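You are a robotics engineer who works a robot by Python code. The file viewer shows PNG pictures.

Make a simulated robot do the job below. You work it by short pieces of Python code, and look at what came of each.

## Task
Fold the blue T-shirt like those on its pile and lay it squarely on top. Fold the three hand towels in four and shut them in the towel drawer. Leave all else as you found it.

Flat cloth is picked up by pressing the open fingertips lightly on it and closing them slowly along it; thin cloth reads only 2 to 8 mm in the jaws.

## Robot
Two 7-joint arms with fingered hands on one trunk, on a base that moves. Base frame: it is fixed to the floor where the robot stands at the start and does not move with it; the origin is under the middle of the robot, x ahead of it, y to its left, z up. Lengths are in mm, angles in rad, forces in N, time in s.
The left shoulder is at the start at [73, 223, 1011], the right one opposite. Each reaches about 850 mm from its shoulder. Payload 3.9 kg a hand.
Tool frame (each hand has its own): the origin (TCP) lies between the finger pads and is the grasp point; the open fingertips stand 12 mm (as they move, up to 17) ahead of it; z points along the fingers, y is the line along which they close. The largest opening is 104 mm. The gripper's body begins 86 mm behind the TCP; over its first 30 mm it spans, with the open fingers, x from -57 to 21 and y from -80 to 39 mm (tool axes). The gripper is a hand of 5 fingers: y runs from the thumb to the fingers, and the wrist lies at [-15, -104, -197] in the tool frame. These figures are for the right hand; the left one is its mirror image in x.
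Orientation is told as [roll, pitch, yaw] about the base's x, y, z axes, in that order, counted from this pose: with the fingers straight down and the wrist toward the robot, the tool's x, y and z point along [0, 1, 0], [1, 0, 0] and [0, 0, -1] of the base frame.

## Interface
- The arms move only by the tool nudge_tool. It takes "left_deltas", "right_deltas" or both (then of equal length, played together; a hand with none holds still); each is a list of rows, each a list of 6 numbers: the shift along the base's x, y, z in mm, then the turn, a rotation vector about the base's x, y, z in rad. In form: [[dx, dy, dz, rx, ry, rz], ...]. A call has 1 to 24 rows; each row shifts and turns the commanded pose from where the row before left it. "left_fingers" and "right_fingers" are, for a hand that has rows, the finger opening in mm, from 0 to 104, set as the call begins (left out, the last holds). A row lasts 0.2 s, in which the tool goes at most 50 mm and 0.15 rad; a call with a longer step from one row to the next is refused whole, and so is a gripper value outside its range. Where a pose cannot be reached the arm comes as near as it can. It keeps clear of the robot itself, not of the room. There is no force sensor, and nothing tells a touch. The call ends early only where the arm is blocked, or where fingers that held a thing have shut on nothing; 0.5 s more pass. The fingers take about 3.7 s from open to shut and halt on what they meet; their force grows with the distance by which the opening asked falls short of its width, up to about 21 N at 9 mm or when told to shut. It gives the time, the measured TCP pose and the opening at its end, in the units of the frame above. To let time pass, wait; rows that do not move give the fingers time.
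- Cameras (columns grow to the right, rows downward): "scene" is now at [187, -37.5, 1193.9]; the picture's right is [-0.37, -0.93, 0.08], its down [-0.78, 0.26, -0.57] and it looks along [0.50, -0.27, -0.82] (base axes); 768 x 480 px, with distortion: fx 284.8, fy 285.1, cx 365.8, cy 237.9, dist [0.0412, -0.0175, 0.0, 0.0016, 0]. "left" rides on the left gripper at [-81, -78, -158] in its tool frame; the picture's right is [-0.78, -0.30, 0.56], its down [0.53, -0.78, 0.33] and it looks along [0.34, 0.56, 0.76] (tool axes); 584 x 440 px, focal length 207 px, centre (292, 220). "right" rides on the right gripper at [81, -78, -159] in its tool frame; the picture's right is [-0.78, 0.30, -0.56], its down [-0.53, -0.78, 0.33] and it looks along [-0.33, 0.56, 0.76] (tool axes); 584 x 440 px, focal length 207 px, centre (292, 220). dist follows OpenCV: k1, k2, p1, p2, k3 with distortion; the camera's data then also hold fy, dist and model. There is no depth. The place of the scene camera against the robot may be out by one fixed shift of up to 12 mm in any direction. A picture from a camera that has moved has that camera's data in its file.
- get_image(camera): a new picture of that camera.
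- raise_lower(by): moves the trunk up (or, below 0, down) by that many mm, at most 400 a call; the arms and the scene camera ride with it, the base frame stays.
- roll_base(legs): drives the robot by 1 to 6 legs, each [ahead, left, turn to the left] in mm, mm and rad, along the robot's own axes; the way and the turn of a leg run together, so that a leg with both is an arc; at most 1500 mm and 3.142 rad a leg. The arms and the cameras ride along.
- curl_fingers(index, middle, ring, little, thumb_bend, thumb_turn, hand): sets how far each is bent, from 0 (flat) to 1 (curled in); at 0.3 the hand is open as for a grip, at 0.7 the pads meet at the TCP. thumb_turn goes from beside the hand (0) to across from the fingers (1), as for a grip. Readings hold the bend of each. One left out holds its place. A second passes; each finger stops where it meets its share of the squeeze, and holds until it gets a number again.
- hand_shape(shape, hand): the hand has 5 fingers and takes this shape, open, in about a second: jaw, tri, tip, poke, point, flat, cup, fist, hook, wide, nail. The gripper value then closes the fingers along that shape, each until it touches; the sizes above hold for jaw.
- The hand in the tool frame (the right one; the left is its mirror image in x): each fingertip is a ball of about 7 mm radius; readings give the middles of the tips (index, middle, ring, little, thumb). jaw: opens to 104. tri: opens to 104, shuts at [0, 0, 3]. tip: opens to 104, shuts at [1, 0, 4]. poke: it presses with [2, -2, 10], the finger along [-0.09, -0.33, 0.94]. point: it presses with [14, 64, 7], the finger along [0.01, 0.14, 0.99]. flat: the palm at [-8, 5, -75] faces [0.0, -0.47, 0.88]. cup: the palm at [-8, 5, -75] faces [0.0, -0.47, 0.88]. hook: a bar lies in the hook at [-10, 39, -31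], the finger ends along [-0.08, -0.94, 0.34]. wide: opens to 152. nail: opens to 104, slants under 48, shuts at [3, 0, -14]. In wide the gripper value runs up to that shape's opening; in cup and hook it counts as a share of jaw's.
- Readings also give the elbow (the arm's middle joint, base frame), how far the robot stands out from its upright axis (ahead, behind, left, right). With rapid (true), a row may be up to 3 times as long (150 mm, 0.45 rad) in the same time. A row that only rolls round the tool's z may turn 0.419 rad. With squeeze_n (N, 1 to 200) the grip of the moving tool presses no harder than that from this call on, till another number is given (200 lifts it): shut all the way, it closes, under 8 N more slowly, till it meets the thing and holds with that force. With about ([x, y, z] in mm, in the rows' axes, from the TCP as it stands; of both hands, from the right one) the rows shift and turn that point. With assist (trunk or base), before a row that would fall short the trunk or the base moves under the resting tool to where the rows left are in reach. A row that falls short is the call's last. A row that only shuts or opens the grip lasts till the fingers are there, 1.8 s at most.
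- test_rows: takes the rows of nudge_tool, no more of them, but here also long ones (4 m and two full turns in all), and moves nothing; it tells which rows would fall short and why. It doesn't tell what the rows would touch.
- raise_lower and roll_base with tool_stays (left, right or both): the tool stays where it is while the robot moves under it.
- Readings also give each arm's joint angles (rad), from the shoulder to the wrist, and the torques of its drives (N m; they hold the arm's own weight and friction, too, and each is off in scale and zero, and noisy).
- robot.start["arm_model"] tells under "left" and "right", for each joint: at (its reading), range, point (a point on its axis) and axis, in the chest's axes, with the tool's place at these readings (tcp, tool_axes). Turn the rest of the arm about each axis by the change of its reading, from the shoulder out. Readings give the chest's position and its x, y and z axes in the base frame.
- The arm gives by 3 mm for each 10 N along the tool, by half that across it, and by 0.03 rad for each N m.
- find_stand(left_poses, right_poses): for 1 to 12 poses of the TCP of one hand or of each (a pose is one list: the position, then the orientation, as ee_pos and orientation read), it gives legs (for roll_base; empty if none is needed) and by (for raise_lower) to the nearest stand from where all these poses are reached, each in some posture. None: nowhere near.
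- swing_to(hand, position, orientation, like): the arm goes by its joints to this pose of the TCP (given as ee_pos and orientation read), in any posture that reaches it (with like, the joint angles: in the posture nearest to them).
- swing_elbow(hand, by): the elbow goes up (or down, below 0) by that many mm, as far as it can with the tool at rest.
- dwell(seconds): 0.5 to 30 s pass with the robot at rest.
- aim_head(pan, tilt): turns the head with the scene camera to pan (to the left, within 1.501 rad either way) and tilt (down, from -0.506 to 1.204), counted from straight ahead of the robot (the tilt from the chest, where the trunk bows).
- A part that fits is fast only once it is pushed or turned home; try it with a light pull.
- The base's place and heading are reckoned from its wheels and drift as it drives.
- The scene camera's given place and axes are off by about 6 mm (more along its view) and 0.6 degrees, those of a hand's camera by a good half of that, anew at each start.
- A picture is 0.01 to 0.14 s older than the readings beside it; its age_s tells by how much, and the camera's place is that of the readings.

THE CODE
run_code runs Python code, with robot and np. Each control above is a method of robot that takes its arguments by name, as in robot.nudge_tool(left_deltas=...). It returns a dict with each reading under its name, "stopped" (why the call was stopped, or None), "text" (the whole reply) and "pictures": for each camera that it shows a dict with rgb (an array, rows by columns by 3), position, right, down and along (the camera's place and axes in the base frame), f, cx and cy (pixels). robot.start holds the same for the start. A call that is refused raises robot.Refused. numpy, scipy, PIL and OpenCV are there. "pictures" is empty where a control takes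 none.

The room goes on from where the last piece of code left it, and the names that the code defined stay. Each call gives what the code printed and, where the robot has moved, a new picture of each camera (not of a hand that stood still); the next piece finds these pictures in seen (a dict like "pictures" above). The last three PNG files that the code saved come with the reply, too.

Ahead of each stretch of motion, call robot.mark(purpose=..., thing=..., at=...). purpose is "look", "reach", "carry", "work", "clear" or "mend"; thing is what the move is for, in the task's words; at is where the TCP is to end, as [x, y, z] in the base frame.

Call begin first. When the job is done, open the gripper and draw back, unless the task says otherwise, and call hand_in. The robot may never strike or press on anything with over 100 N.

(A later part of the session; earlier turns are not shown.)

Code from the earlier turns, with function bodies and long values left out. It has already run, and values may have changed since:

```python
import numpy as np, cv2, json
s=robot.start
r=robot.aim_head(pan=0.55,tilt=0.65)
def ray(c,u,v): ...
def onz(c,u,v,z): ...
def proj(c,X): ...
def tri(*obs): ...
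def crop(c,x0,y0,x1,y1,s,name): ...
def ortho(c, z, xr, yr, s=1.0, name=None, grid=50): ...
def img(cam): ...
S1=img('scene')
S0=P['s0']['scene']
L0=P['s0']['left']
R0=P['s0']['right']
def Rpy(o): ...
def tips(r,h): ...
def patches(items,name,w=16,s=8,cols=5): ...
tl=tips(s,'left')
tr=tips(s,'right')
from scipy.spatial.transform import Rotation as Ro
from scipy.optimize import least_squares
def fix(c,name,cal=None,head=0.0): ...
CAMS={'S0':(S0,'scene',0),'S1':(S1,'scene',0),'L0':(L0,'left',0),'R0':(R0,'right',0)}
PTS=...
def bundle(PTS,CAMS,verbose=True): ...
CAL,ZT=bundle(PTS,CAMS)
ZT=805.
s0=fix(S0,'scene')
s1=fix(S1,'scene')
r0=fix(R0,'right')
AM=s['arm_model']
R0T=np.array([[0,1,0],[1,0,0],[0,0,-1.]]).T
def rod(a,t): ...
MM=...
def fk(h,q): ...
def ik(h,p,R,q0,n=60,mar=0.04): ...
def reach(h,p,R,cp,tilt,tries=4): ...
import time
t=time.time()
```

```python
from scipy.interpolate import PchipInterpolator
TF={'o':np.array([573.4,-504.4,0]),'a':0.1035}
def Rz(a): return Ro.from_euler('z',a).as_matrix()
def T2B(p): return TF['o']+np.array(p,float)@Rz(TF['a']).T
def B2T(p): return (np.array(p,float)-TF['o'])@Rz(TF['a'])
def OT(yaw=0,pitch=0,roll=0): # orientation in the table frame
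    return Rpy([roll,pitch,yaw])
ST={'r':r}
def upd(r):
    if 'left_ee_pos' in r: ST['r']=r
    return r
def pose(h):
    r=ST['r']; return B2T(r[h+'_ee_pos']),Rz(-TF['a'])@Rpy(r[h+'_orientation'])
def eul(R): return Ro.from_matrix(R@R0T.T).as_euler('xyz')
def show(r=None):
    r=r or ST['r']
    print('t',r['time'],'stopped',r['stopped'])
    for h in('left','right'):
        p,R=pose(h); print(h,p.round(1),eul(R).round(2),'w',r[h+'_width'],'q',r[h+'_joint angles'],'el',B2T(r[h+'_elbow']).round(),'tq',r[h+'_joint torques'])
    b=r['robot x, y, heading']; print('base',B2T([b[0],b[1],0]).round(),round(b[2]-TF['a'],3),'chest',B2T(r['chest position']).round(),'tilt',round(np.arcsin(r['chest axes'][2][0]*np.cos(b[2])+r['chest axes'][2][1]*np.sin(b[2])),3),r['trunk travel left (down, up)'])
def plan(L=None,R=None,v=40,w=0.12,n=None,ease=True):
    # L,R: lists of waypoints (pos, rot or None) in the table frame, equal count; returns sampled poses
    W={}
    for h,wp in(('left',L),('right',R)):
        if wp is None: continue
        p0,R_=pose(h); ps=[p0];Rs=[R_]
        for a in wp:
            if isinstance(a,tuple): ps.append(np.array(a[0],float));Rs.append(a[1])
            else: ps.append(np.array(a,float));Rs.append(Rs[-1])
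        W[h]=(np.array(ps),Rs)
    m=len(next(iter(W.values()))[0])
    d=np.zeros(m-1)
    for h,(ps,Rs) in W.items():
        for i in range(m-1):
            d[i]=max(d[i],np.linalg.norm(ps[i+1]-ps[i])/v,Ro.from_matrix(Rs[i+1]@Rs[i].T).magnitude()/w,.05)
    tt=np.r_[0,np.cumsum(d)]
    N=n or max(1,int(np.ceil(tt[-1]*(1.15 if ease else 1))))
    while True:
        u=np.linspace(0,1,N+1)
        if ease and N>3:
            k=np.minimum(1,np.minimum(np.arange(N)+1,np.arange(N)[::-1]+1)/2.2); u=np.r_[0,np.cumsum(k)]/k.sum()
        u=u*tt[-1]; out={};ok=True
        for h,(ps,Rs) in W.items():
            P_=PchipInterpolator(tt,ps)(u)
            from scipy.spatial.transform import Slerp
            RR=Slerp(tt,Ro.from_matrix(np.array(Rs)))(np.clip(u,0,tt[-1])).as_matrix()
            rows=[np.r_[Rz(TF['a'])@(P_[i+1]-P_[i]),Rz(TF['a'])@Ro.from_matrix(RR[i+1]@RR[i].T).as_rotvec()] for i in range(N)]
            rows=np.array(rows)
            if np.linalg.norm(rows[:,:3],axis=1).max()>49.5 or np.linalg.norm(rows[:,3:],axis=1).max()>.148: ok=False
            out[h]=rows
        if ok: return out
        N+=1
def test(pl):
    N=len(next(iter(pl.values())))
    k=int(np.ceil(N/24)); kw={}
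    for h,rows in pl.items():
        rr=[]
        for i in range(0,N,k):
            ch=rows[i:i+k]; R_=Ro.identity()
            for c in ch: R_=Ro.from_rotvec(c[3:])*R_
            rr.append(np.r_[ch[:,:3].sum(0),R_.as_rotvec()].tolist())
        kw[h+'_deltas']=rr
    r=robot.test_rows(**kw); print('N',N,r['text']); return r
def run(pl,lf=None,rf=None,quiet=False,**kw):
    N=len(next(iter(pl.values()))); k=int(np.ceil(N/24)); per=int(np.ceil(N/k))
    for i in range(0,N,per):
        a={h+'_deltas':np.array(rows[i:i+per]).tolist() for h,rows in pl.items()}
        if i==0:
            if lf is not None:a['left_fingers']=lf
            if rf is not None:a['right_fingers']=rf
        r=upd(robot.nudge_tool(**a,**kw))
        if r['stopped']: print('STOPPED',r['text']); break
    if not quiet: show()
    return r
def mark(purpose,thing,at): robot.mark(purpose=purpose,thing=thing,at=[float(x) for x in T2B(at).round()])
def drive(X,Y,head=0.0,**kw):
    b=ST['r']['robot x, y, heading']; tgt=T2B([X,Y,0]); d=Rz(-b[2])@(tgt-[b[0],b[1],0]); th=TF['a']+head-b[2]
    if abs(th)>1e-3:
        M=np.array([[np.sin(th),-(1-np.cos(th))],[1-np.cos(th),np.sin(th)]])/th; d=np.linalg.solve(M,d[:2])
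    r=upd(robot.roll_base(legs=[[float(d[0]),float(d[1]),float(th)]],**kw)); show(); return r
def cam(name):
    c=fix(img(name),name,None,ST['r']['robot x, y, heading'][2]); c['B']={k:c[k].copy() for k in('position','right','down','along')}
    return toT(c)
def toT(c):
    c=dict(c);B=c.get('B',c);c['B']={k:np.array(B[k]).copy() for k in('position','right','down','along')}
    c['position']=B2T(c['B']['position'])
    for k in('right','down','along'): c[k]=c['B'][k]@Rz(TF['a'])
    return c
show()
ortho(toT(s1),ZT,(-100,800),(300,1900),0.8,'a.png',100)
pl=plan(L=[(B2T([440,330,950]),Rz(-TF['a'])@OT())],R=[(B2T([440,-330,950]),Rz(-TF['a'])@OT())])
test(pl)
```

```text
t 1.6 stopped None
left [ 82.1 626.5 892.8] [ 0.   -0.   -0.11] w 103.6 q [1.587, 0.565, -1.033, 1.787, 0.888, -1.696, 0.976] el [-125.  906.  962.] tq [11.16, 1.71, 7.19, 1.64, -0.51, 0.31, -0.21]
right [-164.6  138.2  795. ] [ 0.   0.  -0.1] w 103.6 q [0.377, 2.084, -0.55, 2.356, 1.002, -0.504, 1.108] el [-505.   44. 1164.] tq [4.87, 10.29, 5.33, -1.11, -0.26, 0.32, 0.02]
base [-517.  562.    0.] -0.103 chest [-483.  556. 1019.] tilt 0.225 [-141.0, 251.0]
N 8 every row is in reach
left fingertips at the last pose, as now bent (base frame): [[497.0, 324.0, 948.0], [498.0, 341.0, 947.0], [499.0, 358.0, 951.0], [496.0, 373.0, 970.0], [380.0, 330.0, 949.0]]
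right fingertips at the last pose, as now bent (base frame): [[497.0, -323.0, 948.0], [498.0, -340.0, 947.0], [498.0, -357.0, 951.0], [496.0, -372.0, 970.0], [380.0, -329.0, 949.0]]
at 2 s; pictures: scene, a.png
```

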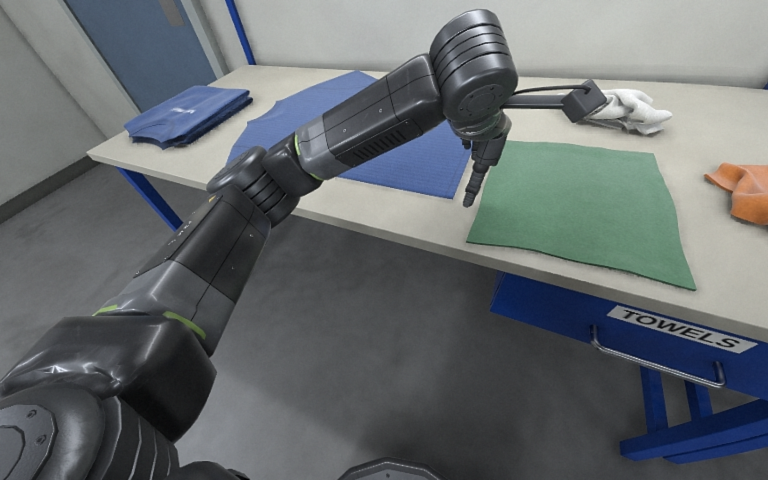

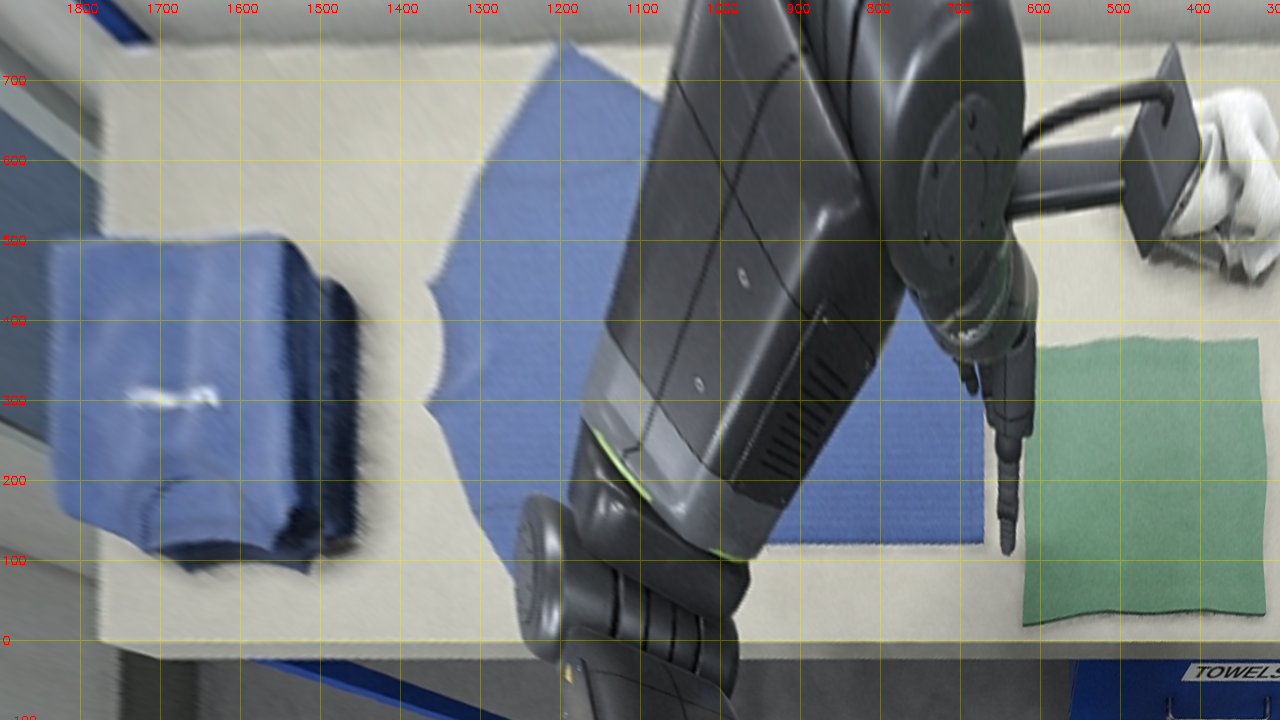

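```python
mark("reach","blue T-shirt",[110,1330,930])
r=upd(robot.raise_lower(by=120)); show()
pl=plan(L=[(B2T([430,330,930]),Rz(-TF['a'])@OT())],R=[(B2T([430,-330,930]),Rz(-TF['a'])@OT())])
rr=test(pl)
if 'every row' in rr['text']:
    run(pl,lf=60,rf=60)
    drive(-340,1020)
    upd(robot.aim_head(pan=0.0,tilt=0.85))
```

```text
t 3.7 stopped None
left [  82.9  626.  1011.5] [ 0.    0.   -0.11] w 103.6 q [1.248, 0.382, -0.759, 1.595, 0.639, -1.742, 0.716] el [-166.  858. 1040.] tq [12.25, 0.51, 5.72, 2.67, -0.55, 0.27, -0.22]
right [-165.   138.4  913.8] [-0.   0.  -0.1] w 103.6 q [0.283, 1.717, -0.419, 2.225, 1.08, -0.838, 0.845] el [-537.   12. 1186.] tq [6.68, 11.71, 7.01, 0.42, -0.29, 0.6, 0.02]
base [-517.  562.    0.] -0.103 chest [-529.  561. 1145.] tilt 0.065 [-261.0, 131.0]
N 8 every row is in reach
left fingertips at the last pose, as now bent (base frame): [[486.0, 325.0, 930.0], [487.0, 342.0, 929.0], [488.0, 359.0, 933.0], [485.0, 374.0, 952.0], [369.0, 331.0, 930.0]]
right fingertips at the last pose, as now bent (base frame): [[487.0, -323.0, 930.0], [488.0, -340.0, 928.0], [488.0, -357.0, 932.0], [486.0, -372.0, 951.0], [370.0, -329.0, 930.0]]
t 5.8 stopped None
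left [-58.5 846.3 931.7] [-0.   -0.   -0.11] w 60.6 q [0.48, 1.194, -0.291, 2.206, 0.953, -1.396, 0.7] el [-367. 1074. 1037.] tq [6.15, 9.75, 6.72, 1.21, -0.43, 0.31, -0.22]
right [-125.7  189.5  932.1] [ 0.  -0.  -0.1] w 60.8 q [0.534, 1.232, -0.368, 2.208, 0.96, -1.36, 0.738] el [-476.   24. 1050.] tq [8.73, 8.98, 6.41, 1.73, -0.48, 0.6, 0.03]
base [-517.  562.    0.] -0.103 chest [-530.  562. 1146.] tilt 0.062 [-261.0, 131.0]
t 9.2 stopped None
left [  85.3 1362.8  931.5] [-0.  0.  0.] w 60.6 q [0.485, 1.19, -0.293, 2.204, 0.953, -1.401, 0.7] el [-247. 1554. 1037.] tq [5.98, 10.67, 7.17, 1.51, -0.49, 0.45, -0.18]
right [ 89.8 702.8 932.3] [ 0.   -0.01  0.01] w 60.8 q [0.534, 1.232, -0.368, 2.21, 0.96, -1.36, 0.738] el [-241.  500. 1050.] tq [8.99, 8.18, 6.51, 1.79, -0.49, 0.53, 0.06]
base [-343. 1030.    0.] 0.01 chest [-353. 1029. 1146.] tilt 0.062 [-261.0, 130.0]
at 11 s; pictures: scene, right, left
```

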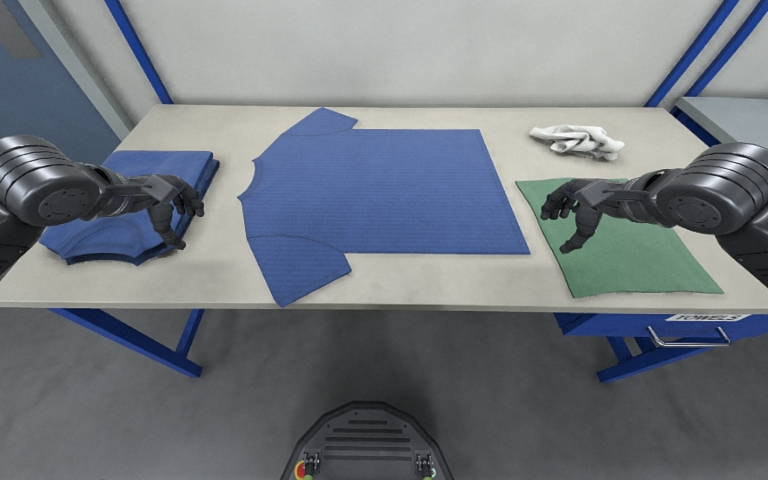

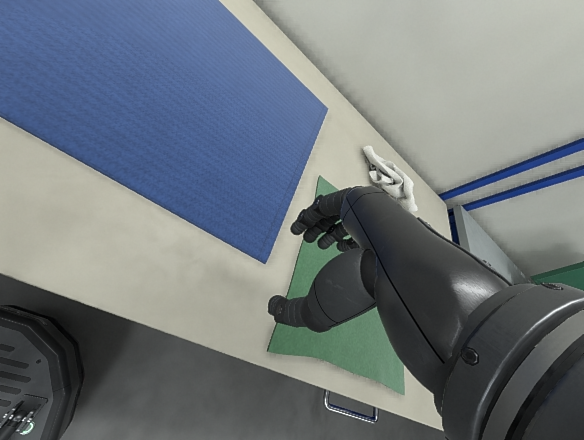

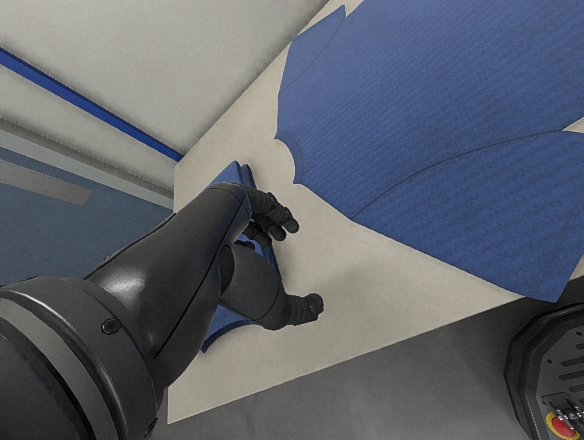

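```python
S2=img('scene');L2=img('left');R2=img('right'); r2=ST['r']; H2=r2['robot x, y, heading'][2]
s2=toT(fix(S2,'scene',None,H2));l2=toT(fix(L2,'left'));rr2=toT(fix(R2,'right'))
ortho(s2,ZT+2,(-60,800),(200,1850),0.9,'a.png',100)
crop(S2,20,135,240,285,6,'b.png')
patches([(S2,529,254),(R2,265,263),(S2,479,129),(R2,328,109),(S2,282,307),(L2,557,302),(S2,237,198),(L2,293,183),(S2,252,160),(L2,275,138),(S2,573,298),(R2,267,351),(S2,515,181),(R2,319,176),(S2,724,293),(R2,405,394),(S2,322,107),(L2,291,42),(S2,358,120),(L2,344,5),(S2,344,253),(L2,562,129),(S2,156,104),(L2,175,166),(L2,169,423)],'c.png')
```

```text
at 11 s; pictures: a.png, b.png, c.png
```

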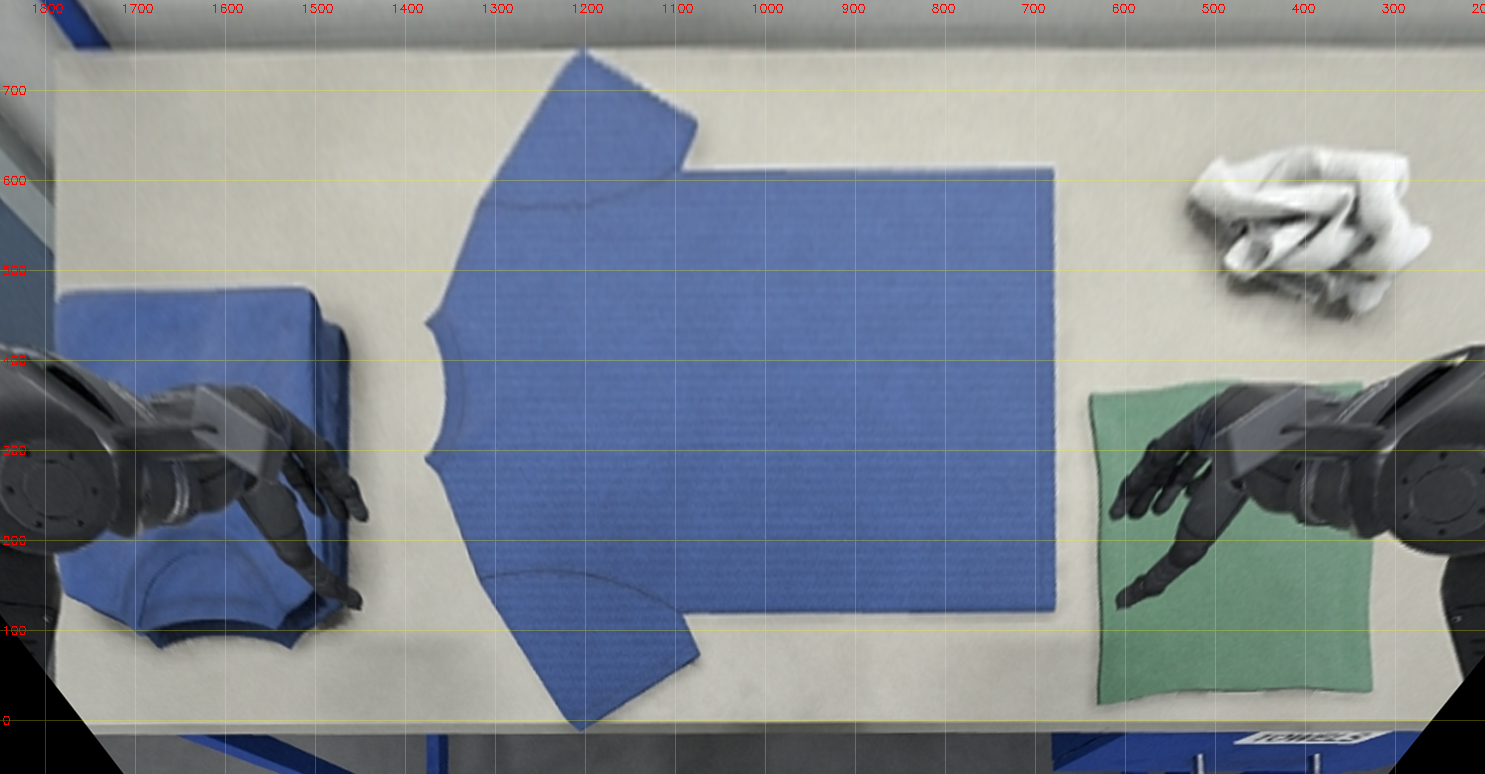

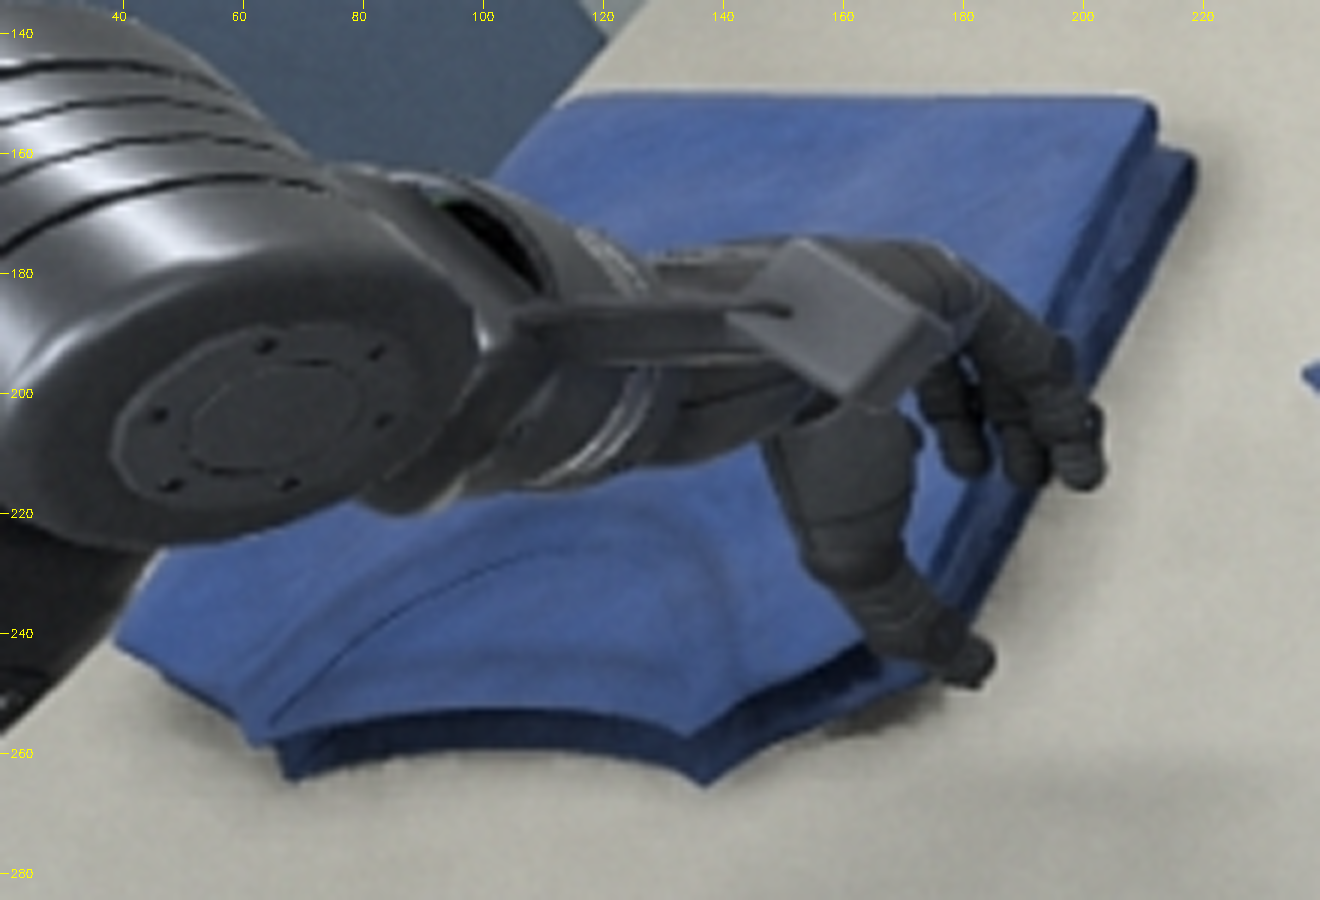

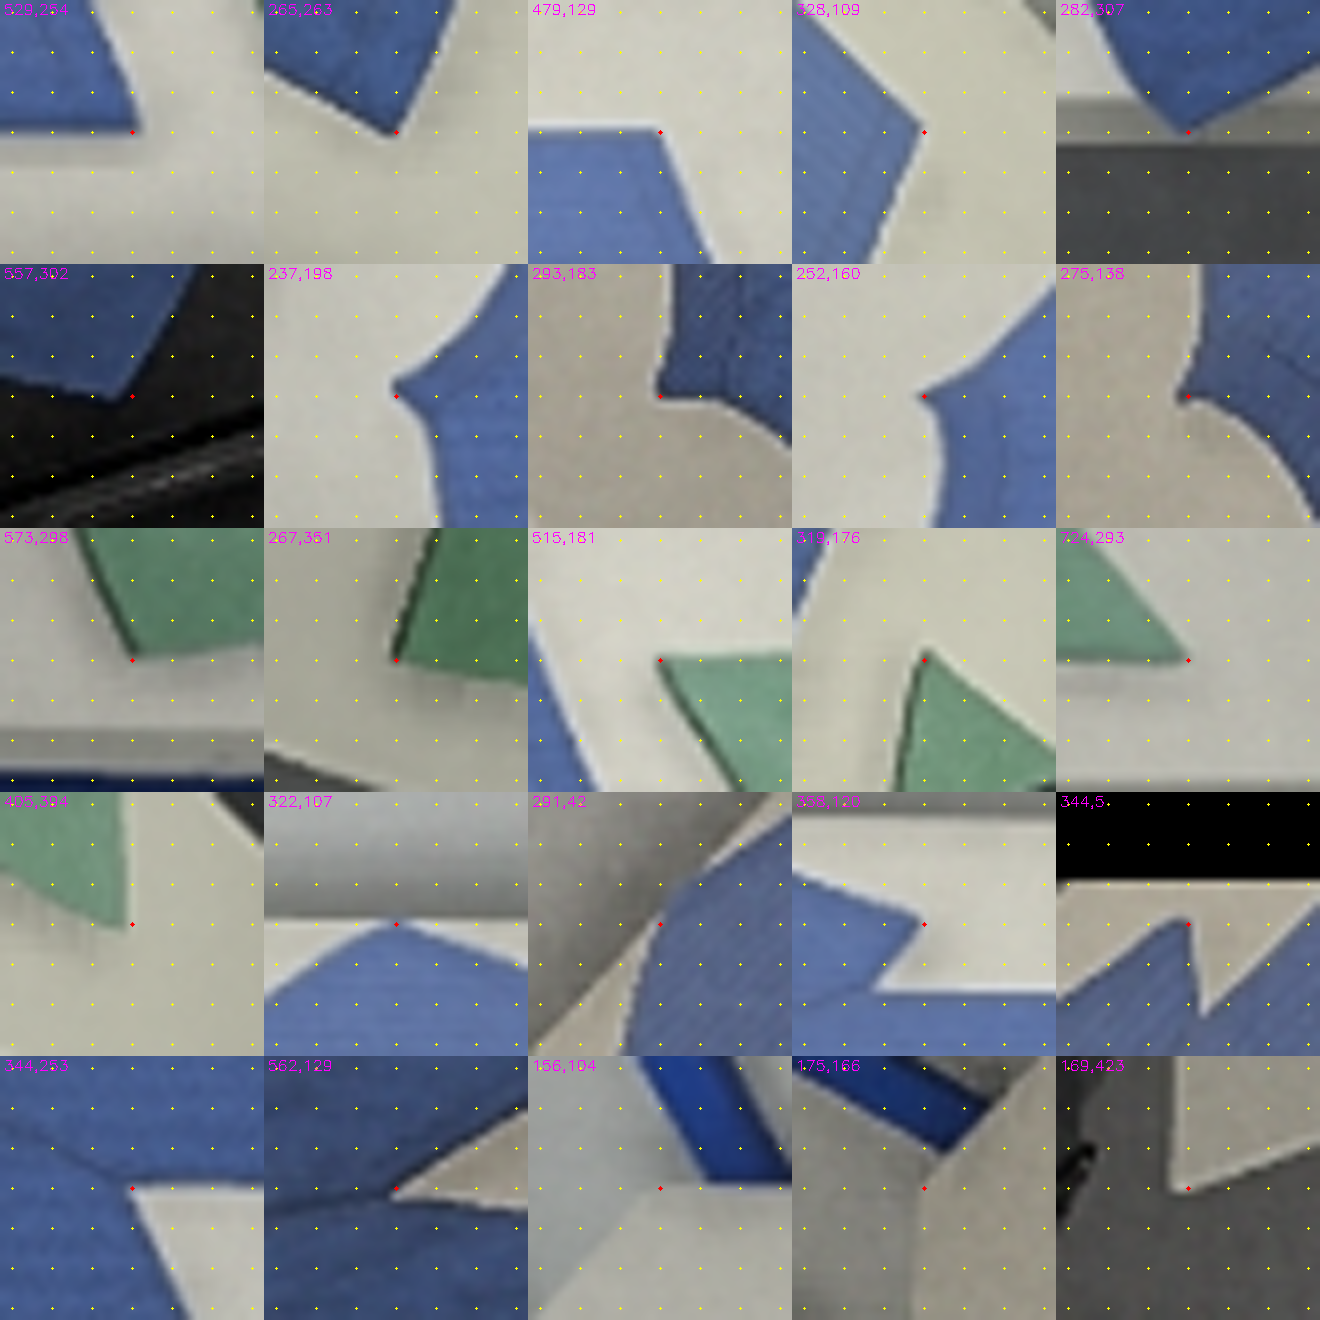

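```python
CAMS.update({'S2':(S2,'scene',H2),'L2':(L2,'left',0),'R2':(R2,'right',0)})
tl2=tips(r2,'left');tr2=tips(r2,'right')
PTS2=PTS+[('shirt',[('S2',530,253.3),('R2',265,262.7)]),
('shirt',[('S2',479,128.7),('R2',327.7,108.3)]),
('free',[('S2',281.5,307),('L2',555.3,302.5)]),
('shirt',[('S2',236.3,196.8),('L2',292.7,183)]),
('shirt',[('S2',251.2,160),('L2',273.7,138.7)]),
('towel',[('S2',574,297.3),('R2',267.5,350.7)]),
('towel',[('S2',515,180.6),('R2',319.2,174.8)]),
('towel',[('S2',724,293),('R2',404,394.7)]),
('shirt',[('S2',357.7,119.5),('L2',343.7,3.7)]),
('shirt',[('S2',344,252.6),('L2',561.3,130)]),
('top',[('S2',155,103.2),('L2',174.7,165)]),
(tl2[0],[('S2',199.8,212)]),(tl2[4],[('S2',181,244.5)])]
CAL,zt=bundle(PTS2,CAMS)
s2=toT(fix(S2,'scene',None,H2));l2=toT(fix(L2,'left'));rr2=toT(fix(R2,'right'));s1t=toT(fix(S1,'scene'))
for n,u,v in [('hemN',530,253.3),('hemF',479,128.7),('slvN',281.5,307),('slvN2',352,271),('pitN',344,252.6),('shN',246,238),('neckN',236.3,196.8),('neckF',251.2,160),('shF',281,135),('slvF',322,106.5),('slvF2',357.7,119.5),('pitF',352,128.5),('edge',100,303),('edge',680,309)]:
    print(n,onz(s2,u,v,zt+2).round())
for n,a,b in [('top neck R',(134.5,257),(161.5,141.5)),('top neck L',(61.5,259),(129,136)),('top sh L',(38.5,241.5),(123.5,125.5)),('top far R',(211,151),(248,90)),('top far L',(115,150.5),(195,85)),('low neck R',(137,265.5),(162.5,149)),('low neck L',(67.5,264.7),(132,142)),('low far R',(218.5,161),(252,99))]:
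    print(n,tri((s2,*a),(s1t,*b)))
```

```text
{'scene': array([-0.276,  4.653, -4.466, -0.003,  0.002, -0.008, -6.373, 10.431, -2.755]), 'left': array([-0.064, -3.221,  3.713, -0.005, -0.005, -0.001,  0.   ,  0.   ,  0.   ]), 'right': array([-2.382, -1.703, -1.372, -0.004,  0.001,  0.001,  0.   ,  0.   ,  0.   ])} zt 802.1347235036544 +- 1.513775445816383 cost 26.552810982689092
[[ 527.3  115.8  806.4]
 [ 870.8  162.8  806.2]
 [ 914.3 -137.7  806. ]
 [ 573.  -183.   806.6]
 [ 575.9 -510.4  801.1]
 [ 625.5  175.9  804.5]
 [ 542.4 -117.   756.3]
 [ 560.1 -277.1  755.8]
 [ 538.  -116.1  728.3]
 [ 627.9  181.8  804.3]
 [1119.   235.4  804.4]
 [ 436.8  693.3  805.2]
 [ 719.8  899.4  804.1]
 [ 871.7  915.2  804.2]
 [ 528.6  121.3  805.9]
 [ 870.9  168.3  806.2]
 [ 575.1 -178.7  805.9]
 [1129.5  634.7  804.5]
 [ 579.8  593.6  803.7]
 [1137.4 1362.8  802.1]]
[-0.1  1.3 -0.9 -0.4  0.3 -1.1 -1.1  1.7 -0.5 -0.  -1.6  1.2 -1.2 -1.1 -0.3 -1.2 -0.9 -0.5 -1.   0.2  0.3  0.3 -0.4  0.6 -0.1 -0.2  0.6  0.3  0.1
 -0.3  0.4  0.2 -0.4 -0.1 -0.2 -0.1  0.3  0.2  0.1 -0.3  0.4  0.3 -0.8  0.   0.1 -0.5  0.4 -1.   2.5  1.2 -0.2 -2.1  0.4 -0.2  0.7 -0.2 -0.3 -0.1
  0.4  0.  -0.   0.1 -0.2 -0.   0.4  0.2 -0.1 -0.1 -0.4 -0.1  0.3 -0.1 -1.4  0.8 -0.7 -0.3  0.1  0.2  0.3 -0.9 -0.3 -0.6 -0.3 -1.5  0.2  0.1 -0.5
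  0.1  0.3  0.2  0.3 -1.  -0.   0.6  0.7 -0.2  0.2  0.  -0.1 -0.  -0.1  0.2 -0.1 -0.2  0.   0.1 -0.  -0.1  0.1 -0.3  0.1 -0.6 -0.2  0.3  0.1 -0.4
 -0.3  0.1  0.5 -0.3  0.1 -0.8 -0.4  0.5  0.4  0.6 -0.6  0.2  0.7 -0.4 -0.6  0.1  0.1 -0.3 -0.   0.8  0.  -0.9  0.6  0.6  0.6 -0.2 -0.2]
hemN [125. 676. 804.]
hemF [620. 678. 804.]
slvN [ -12. 1206.  804.]
slvN2 [  72. 1071.  804.]
pitN [ 120. 1091.  804.]
shN [ 157. 1320.  804.]
neckN [ 291. 1381.  804.]
neckF [ 443. 1381.  804.]
shF [ 572. 1319.  804.]
slvF [ 751. 1207.  804.]
slvF2 [ 670. 1077.  804.]
pitF [ 615. 1094.  804.]
edge [  -7. 1558.  804.]
edge [ -0. 434. 804.]
top neck R (array([  94.9, 1532.8,  817.9]), [2.7, 2.7])
top neck L (array([  88.1, 1681. ,  818.1]), [3.4, 3.4])
top sh L (array([ 123.6, 1747.6,  827.8]), [1.5, 1.5])
top far R (array([ 446.6, 1487.4,  830.3]), [0.3, 0.3])
top far L (array([ 437.3, 1749.4,  833. ]), [1.0, 1.0])
low neck R (array([  85.4, 1535. ,  798.5]), [2.4, 2.4])
low neck L (array([  84.8, 1681.6,  799.7]), [2.7, 2.7])
low far R (array([ 435.4, 1473. ,  804.9]), [0.4, 0.4])
at 11 s; pictures: none, as the robot has not moved
```

```python
ZT=802.
print(ST['r']['left_fingertips'],ST['r']['right_fingertips'],ST['r']['right_bend'])
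d=np.radians
def arc(p0,p1,hf=0.75,n=6,z1=None):
    p0=np.array(p0,float);p1=np.array(p1,float); rad=np.linalg.norm((p1-p0)[:2])/2
    return [p0+(p1-p0)*(1-np.cos(t))/2+[0,0,hf*rad*np.sin(t)] for t in np.linspace(0,np.pi,n+1)[1:]]
Lg=np.array([32,1183,820.]);Rg=np.array([139,719,820.])
aL=arc(Lg,[428,1170,826]);aR=arc(Rg+[0,22,0],[322,741,826])
L=[(Lg+[0,15,40],OT(d(-75))),(Lg,OT(d(-75)))]+[(p,OT(d(-75-20*(i+1)/6))) for i,p in enumerate(aL)]
R=[(Rg+[-5,0,40],OT(d(85))),(Rg,OT(d(85)))]+[(p,OT(d(85))) for p in aR]
test(plan(L,R))
```

```text
[[-6.4, 36.8, 4.3], [10.8, 38.5, 3.6], [27.2, 38.4, 0.0], [42.1, 36.1, -10.5], [-0.3, -38.2, 3.0]] [[5.9, 36.8, 3.5], [-10.6, 38.3, 3.8], [-27.0, 38.3, -0.4], [-41.8, 40.1, -12.2], [0.4, -37.9, 3.0]] [0.47, 0.46, 0.47, 0.47, 0.47, 1.0]
N 31 left hand would fall short: row 13, 14, 15, 16 (row 13: the arm is stretched; short by 35.0 mm and 0.017 rad; no clear posture reaches the last pose from here; it does with the base 200.0 mm ahead and 0.0 to the left; with assist the robot looks for a place from which the rows are in reach)
right hand would fall short: row 14, 15, 16 (row 14: joint 4 at its end (1 is at the shoulder); short by 27.0 mm and 0.0 rad; the last pose is in reach with the trunk moved by -100.0 mm; with assist the robot looks for a place from which the rows are in reach)
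left fingertips at the last pose, as now bent (base frame): [[873.0, 666.0, 823.0], [890.0, 666.0, 823.0], [906.0, 666.0, 827.0], [921.0, 668.0, 838.0], [878.0, 742.0, 824.0]]
right fingertips at the last pose, as now bent (base frame): [[810.0, 303.0, 823.0], [827.0, 304.0, 823.0], [843.0, 304.0, 827.0], [858.0, 307.0, 839.0], [818.0, 228.0, 824.0]]
at 11 s; pictures: scene
```

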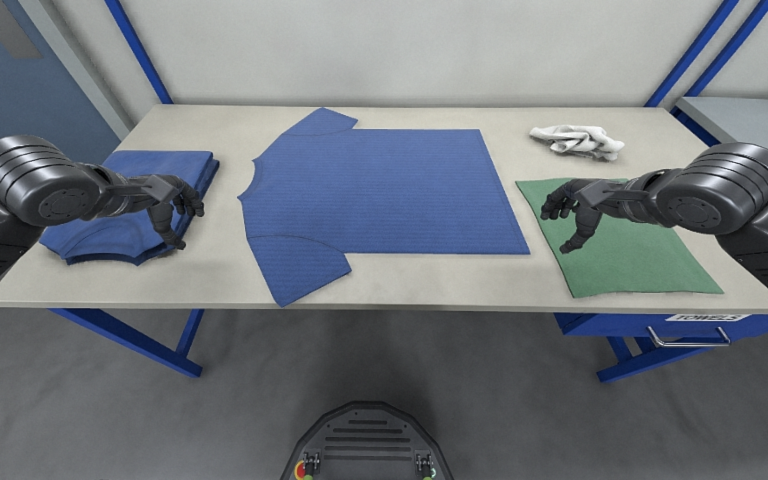

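```python
mark("look","table edge in front of the trunk",pose('right')[0])
upd(robot.aim_head(pan=0.0,tilt=1.12))
c=cam('scene');print(c['position'],c['along'],ST['r']['stands out'])
def reachT(h,p,R,base,cp=(-10,0,1146),tilt=.062,seeds=None):
    C=Rz(base[2] if len(base)>2 else 0)@Ro.from_euler('y',tilt).as_matrix(); cp=np.array([base[0],base[1],0])+Rz(base[2] if len(base)>2 else 0)@np.array(cp)
    for q0 in seeds or [ST['r'][h+'_joint angles'],s['left_joint angles'],s['right_joint angles'],[0.5,0.8,-0.8,1.5,0.8,-0.8,0.8],[1.3,1.2,-1.2,.8,1.2,-.8,.8],[1.0,1.0,-1,1.2,0,-1,0],[1.0,1.0,-1,1.2,0,-1,2]]:
        q,e,pts=ik(h,C.T@(np.array(p)-cp),C.T@R,q0,50)
        if e<5e-3 and (C@pts[3]+cp)[2]>880: return q
    return None
def OY(yaw,lean=0,side=0): # yaw, then lean>0: fingers point away from the robot (+X); side>0: fingers point left (+Y)
    return Ro.from_euler('x',d(side)).as_matrix()@Ro.from_euler('y',-d(lean)).as_matrix()@OT(d(yaw))
for cp,tilt in [((-10,0,1146),.062),((36,0,1019),.225)]:
  for yaw,lean in [(85,0),(85,20),(85,35),(60,0),(60,25),(45,0),(45,25),(0,0),(0,25)]:
    xs=[x for x in range(250,951,25) if reachT('right',[x,-240,816],OY(yaw,lean),(0,0),cp,tilt) is not None]
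    print(cp,yaw,lean,xs[0],xs[-1])
```

```text
[-265.672 1039.983 1313.726] [ 0.374 -0.    -0.927] [500.0, 390.0, 600.0, 610.0]
(-10, 0, 1146) 85 0 250 625
(-10, 0, 1146) 85 20 250 675
(-10, 0, 1146) 85 35 275 725
(-10, 0, 1146) 60 0 250 675
(-10, 0, 1146) 60 25 300 725
(-10, 0, 1146) 45 0 275 700
(-10, 0, 1146) 45 25 325 750
(-10, 0, 1146) 0 0 350 750
(-10, 0, 1146) 0 25 375 800
(36, 0, 1019) 85 0 300 675
(36, 0, 1019) 85 20 350 750
(36, 0, 1019) 85 35 400 800
(36, 0, 1019) 60 0 350 725
(36, 0, 1019) 60 25 425 800
(36, 0, 1019) 45 0 375 750
(36, 0, 1019) 45 25 450 825
(36, 0, 1019) 0 0 425 800
(36, 0, 1019) 0 25 500 875
at 12 s; pictures: scene
```

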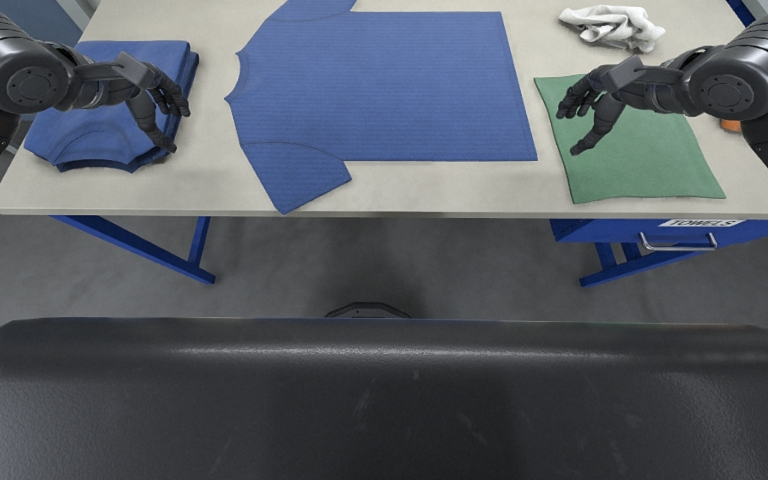

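```python
print(onz(s2,370,479,800),onz(s2,370,479,1050))
upd(robot.aim_head(pan=0.0,tilt=0.88))
for h,p,R_ in [('left',[32,1183,816],OY(-75)),('left',[32,1183,880],OY(-75)),('left',[428,1175,824],OY(-92)),('left',[230,1175,970],OY(-85)),('right',[139,719,816],OY(85)),('right',[322,741,824],OY(85))]:
    q=reachT(h,p,R_,(-205,955)); print(h,p,None if q is None else q.round(2))
pl=plan([([36,1190,875],OY(-75))],[([135,715,875],OY(85))])
rr=test(pl)
if 'every row' in rr['text']:
    mark("reach","blue T-shirt, near sleeve and hem corner",[32,1183,815])
    run(pl,lf=52,rf=52)
    drive(-205,955,tool_stays='both')
```

```text
[-263.57  1031.321  800.   ] [-254.448 1035.535 1050.   ]
left [32, 1183, 816] [-0.65  1.8   0.02  2.42  1.49 -0.37 -0.53]
left [32, 1183, 880] None
left [428, 1175, 824] None
left [230, 1175, 970] [ 0.97  0.85 -0.55  1.79  1.69 -1.64 -0.72]
right [139, 719, 816] [ 0.43  1.12 -0.57  2.03  1.62 -1.19 -0.91]
right [322, 741, 824] [ 0.95  0.65 -0.75  1.28  1.54 -1.43 -1.12]
N 15 every row is in reach
left fingertips at the last pose, as now bent (base frame): [[493.0, 646.0, 872.0], [510.0, 651.0, 872.0], [525.0, 657.0, 876.0], [538.0, 664.0, 887.0], [472.0, 718.0, 873.0]]
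right fingertips at the last pose, as now bent (base frame): [[627.0, 258.0, 871.0], [644.0, 259.0, 871.0], [660.0, 260.0, 875.0], [675.0, 262.0, 887.0], [634.0, 183.0, 872.0]]
t 17.0 stopped None
left [  36.1 1189.7  876.1] [ 0.    0.   -1.31] w 52.0 q [0.663, 0.88, -0.607, 2.108, 1.4, -1.349, -0.433] el [-180. 1498.  974.] tq [7.54, 6.34, 6.61, 2.95, 0.41, 0.51, -0.15]
right [136.1 715.4 874.1] [ 0.   -0.    1.48] w 52.0 q [0.84, 0.901, -0.545, 1.447, 1.662, -1.583, -1.157] el [-150.  557. 1005.] tq [13.56, 6.02, 6.24, 3.31, 0.8, 0.28, 0.02]
base [-343. 1030.    0.] 0.01 chest [-352. 1028. 1146.] tilt 0.063 [-261.0, 130.0]
t 20.8 stopped None
left [  34.2 1189.3  876.3] [ 0.   0.  -1.3] w 52.0 q [0.105, 1.796, -0.492, 2.494, 1.784, -0.559, -0.698] el [-161. 1496. 1209.] tq [2.57, 10.48, 5.44, 1.13, 0.31, 0.42, -0.15]
right [137.6 715.3 874.7] [-0.   -0.    1.48] w 52.0 q [0.471, 1.134, -0.442, 2.108, 1.688, -1.316, -0.81] el [ -98.  435. 1017.] tq [8.3, 7.99, 6.1, 2.46, 0.64, 0.52, -0.01]
base [-204.  951.    0.] 0.006 chest [-215.  951. 1146.] tilt 0.061 [-261.0, 130.0]
at 21 s; pictures: scene, right, left
```

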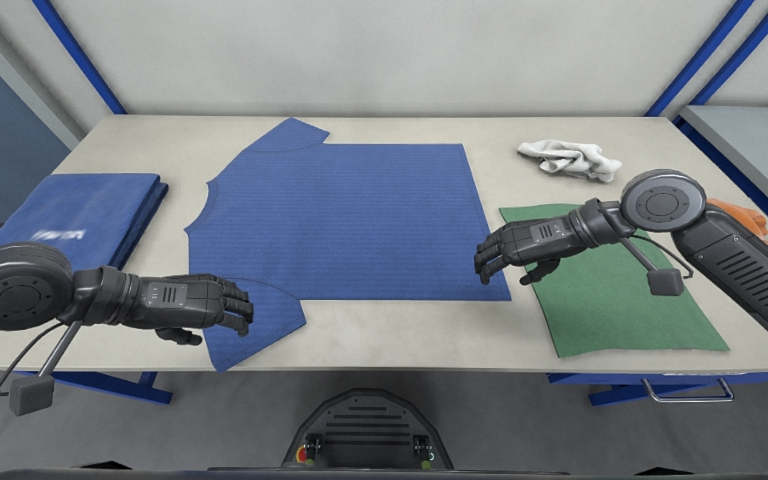

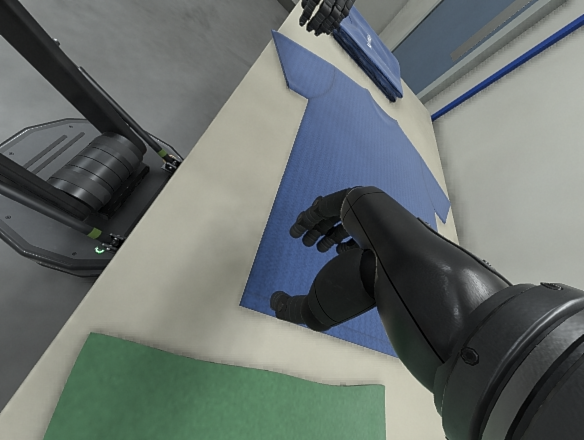

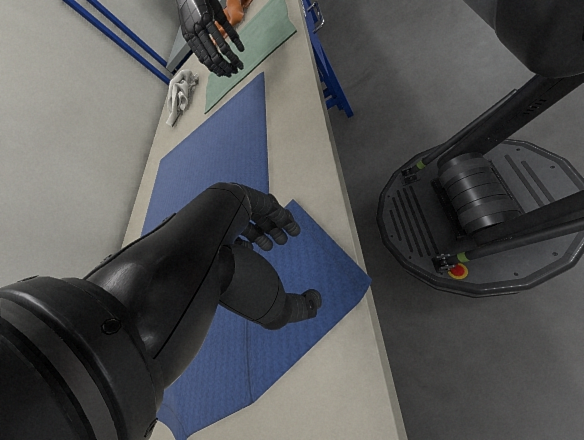

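```python
S3=img('scene');L3=img('left');R3=img('right'); r3=ST['r']; H3=r3['robot x, y, heading'][2]
patches([(S3,511,300),(R3,239,305),(S3,299,299),(R3,308,98),(L3,283,207),(S3,305,323),(R3,289,88),(L3,293,200),(S3,219,373),(R3,273,30),(L3,372,283),(S3,558,357),(R3,91,333),(S3,498,208),(R3,385,385),(L3,264,71),(S3,463,144),(L3,161,159),(S3,184,229),(L3,176,437)],'c.png')
```

```text
at 21 s; pictures: c.png
```

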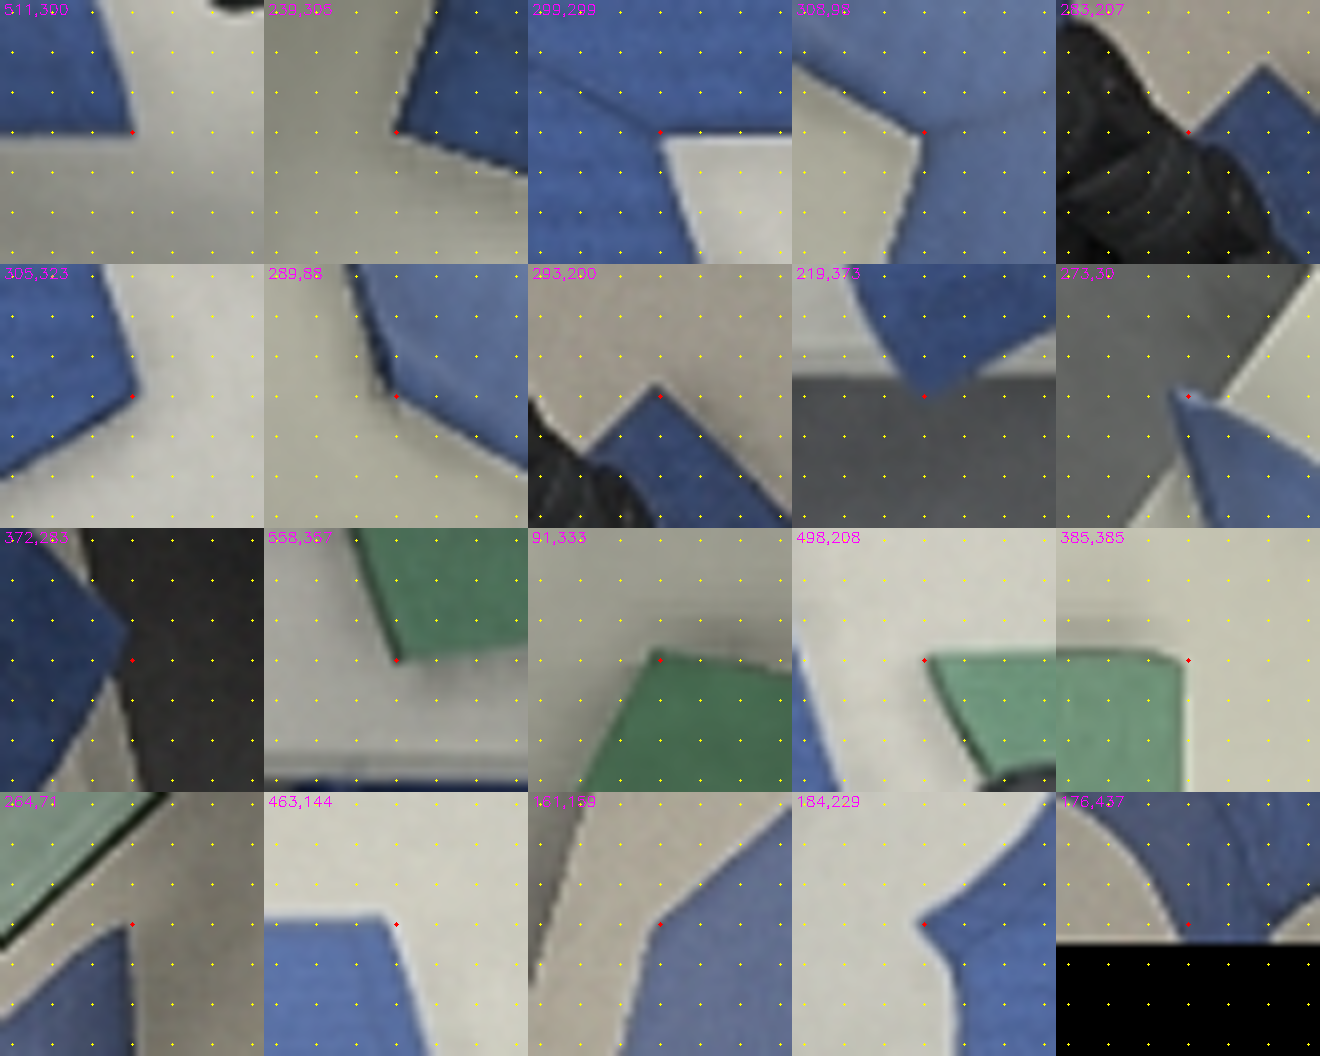

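```python
CAMS.update({'S3':(S3,'scene',H3),'L3':(L3,'left',0),'R3':(R3,'right',0)})
PTS3=PTS2+[('shirt',[('S3',511.2,300.2),('R3',239.2,305),('L3',263.3,71)]),
('shirt',[('S3',299.2,299.5),('R3',307.7,98.5)]),
('shirt',[('S3',306,322.7),('R3',289,88),('L3',292.5,198.3)]),
('free',[('S3',219.7,373.3),('R3',271,29),('L3',371.7,279.5)]),
('towel',[('S3',559,357),('R3',90.3,331.7)]),
('towel',[('S3',498.7,207.5),('R3',384.5,385.3)]),
('shirt',[('S3',461.7,143),('L3',160,159.5)])]
import io,contextlib
CAL,zt=bundle(PTS3,CAMS)
s3=toT(fix(S3,'scene',None,H3));l3=toT(fix(L3,'left'));rr3=toT(fix(R3,'right'))
print(onz(s3,511.2,300.2,zt+2),onz(rr3,239.2,305,zt+2)); print(onz(s3,306,322.7,zt+2),onz(l3,292.5,198.3,zt+2),onz(l3,371.7,279.5,zt+2),onz(s3,461.7,143,zt+2))
print(ST['r']['left_fingertips'],ST['r']['right_fingertips'])
Lg=np.array([32,1183,815.]);Rg=np.array([139,719,815.])
aL=arc(Lg,[425,1170,826]);aR=arc(Rg+[0,22,0],[322,741,826])
L=[(Lg,OT(d(-75)))]+[(p,OY(-75-5*(i+1)/6,5*(i+1)/6)) for i,p in enumerate(aL)]
R=[(Rg,OT(d(85)))]+[(p,OT(d(85))) for p in aR]
test(plan(L,R));
```

```text
{'scene': array([-0.279,  4.68 , -3.492, -0.004, -0.002, -0.01 , -5.25 ,  8.709, -2.477]), 'left': array([-0.551, -3.408,  5.799, -0.007, -0.005, -0.003,  0.   ,  0.   ,  0.   ]), 'right': array([-2.468, -3.698,  1.661, -0.003, -0.002, -0.001,  0.   ,  0.   ,  0.   ])} zt 800.5905099868858 +- 0.9534128502663533 cost 40.227640539725314
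[[ 528.5  116.6  805.2]
 [ 872.1  165.1  804.7]
 [ 916.5 -135.4  804.4]
 [ 575.2 -182.3  805.1]
 [ 578.6 -508.7  799.5]
 [ 626.4  177.2  803.1]
 [ 544.3 -116.4  755.1]
 [ 561.8 -276.1  754.8]
 [ 540.6 -115.8  726.3]
 [ 630.7  183.   802.7]
 [1120.3  238.4  802.8]
 [ 438.2  694.   802.6]
 [ 720.4  901.5  802.6]
 [ 872.2  917.8  802.6]
 [ 531.7  122.   804.3]
 [ 873.2  170.5  804.7]
 [ 579.1 -177.4  804.2]
 [1130.6  638.2  803. ]
 [ 581.7  594.9  801.9]
 [1136.5 1367.1  800.6]
 [ 631.6  181.   802.1]
 [ 581.6  593.9  802.6]
 [ 538.8  569.2  803.1]
 [ 438.6  693.7  801.9]
 [ 533.5  120.4  803.9]
 [ 875.4  168.9  804.8]
 [1122.1  237.7  802.9]]
[-0.1  1.3 -0.7 -0.6 -0.3 -1.5 -0.9  1.5 -0.4 -0.3 -1.7  1.9 -1.9 -1.4 -0.9 -1.2 -1.8  0.6 -0.7 -0.4 -0.2  0.6 -0.7  0.9  0.2 -0.5  0.4  0.4  0.1
 -0.4  0.7  0.1 -0.7 -0.2 -0.4 -0.1  0.3  0.1  0.1 -0.2  0.6  0.  -0.7  0.4 -0.  -0.7  0.9 -1.1  2.2  1.5  0.2 -2.1  0.5 -0.4  0.9 -0.1 -0.5 -0.2
  0.3  0.1 -0.1  0.1  0.  -0.1  0.5  0.3 -0.2 -0.1 -0.5 -0.2  0.4 -0.1 -1.3  0.9 -0.7 -0.1  0.1  0.7 -0.1 -0.   0.3  0.2  0.1 -0.9  1.7  0.1 -0.7
 -0.   0.4  0.4  0.2 -0.8  0.1  0.5  0.4 -0.1  0.1  0.  -0.   0.  -0.   0.1 -0.  -0.   0.1  0.2 -0.1 -0.   0.2 -0.3 -0.3 -0.8  0.1  0.5  0.1 -0.4
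 -0.3  0.1  0.4 -0.4 -0.2 -0.8 -0.   0.6  0.4  0.5 -0.7  0.3  0.7 -0.6 -0.9 -0.3  0.2 -0.2 -0.   1.1  0.  -1.2  0.8  0.7  0.4 -0.1 -0.3 -0.5  0.7
 -0.8  0.1 -0.3  0.7 -0.2  0.1 -0.   0.5  0.5  0.2  0.6  0.6 -0.4 -1.  -0.2 -0.2  0.7 -0.9  0.2 -1.1  0.3 -0.7 -0.2 -0.7  0.7 -0.8 -0.1 -0.4  0.2
  0.3 -1.2 -0.7 -0.2  0.3  0.7  0.7 -0.4  1.1]
[127.63  676.793 802.591] [128.532 675.454 802.591]
[  76.307 1072.003  802.591] [  76.676 1070.483  802.591] [ -10.749 1205.92   802.591] [624.5   682.024 802.591]
[[-6.5, 32.5, 4.1], [10.8, 32.8, 3.6], [27.5, 34.2, 0.2], [41.2, 34.9, -12.2], [0.2, -34.5, 2.7]] [[5.6, 33.4, 3.4], [-11.1, 33.4, 4.2], [-27.3, 34.4, 0.2], [-41.9, 36.1, -12.0], [0.3, -33.8, 3.2]]
N 18 every row is in reach
left fingertips at the last pose, as now bent (base frame): [[880.0, 669.0, 822.0], [896.0, 674.0, 823.0], [912.0, 677.0, 828.0], [925.0, 680.0, 842.0], [867.0, 735.0, 822.0]]
right fingertips at the last pose, as now bent (base frame): [[812.0, 298.0, 822.0], [829.0, 299.0, 822.0], [844.0, 300.0, 826.0], [859.0, 302.0, 838.0], [819.0, 232.0, 823.0]]
at 21 s; pictures: scene
```

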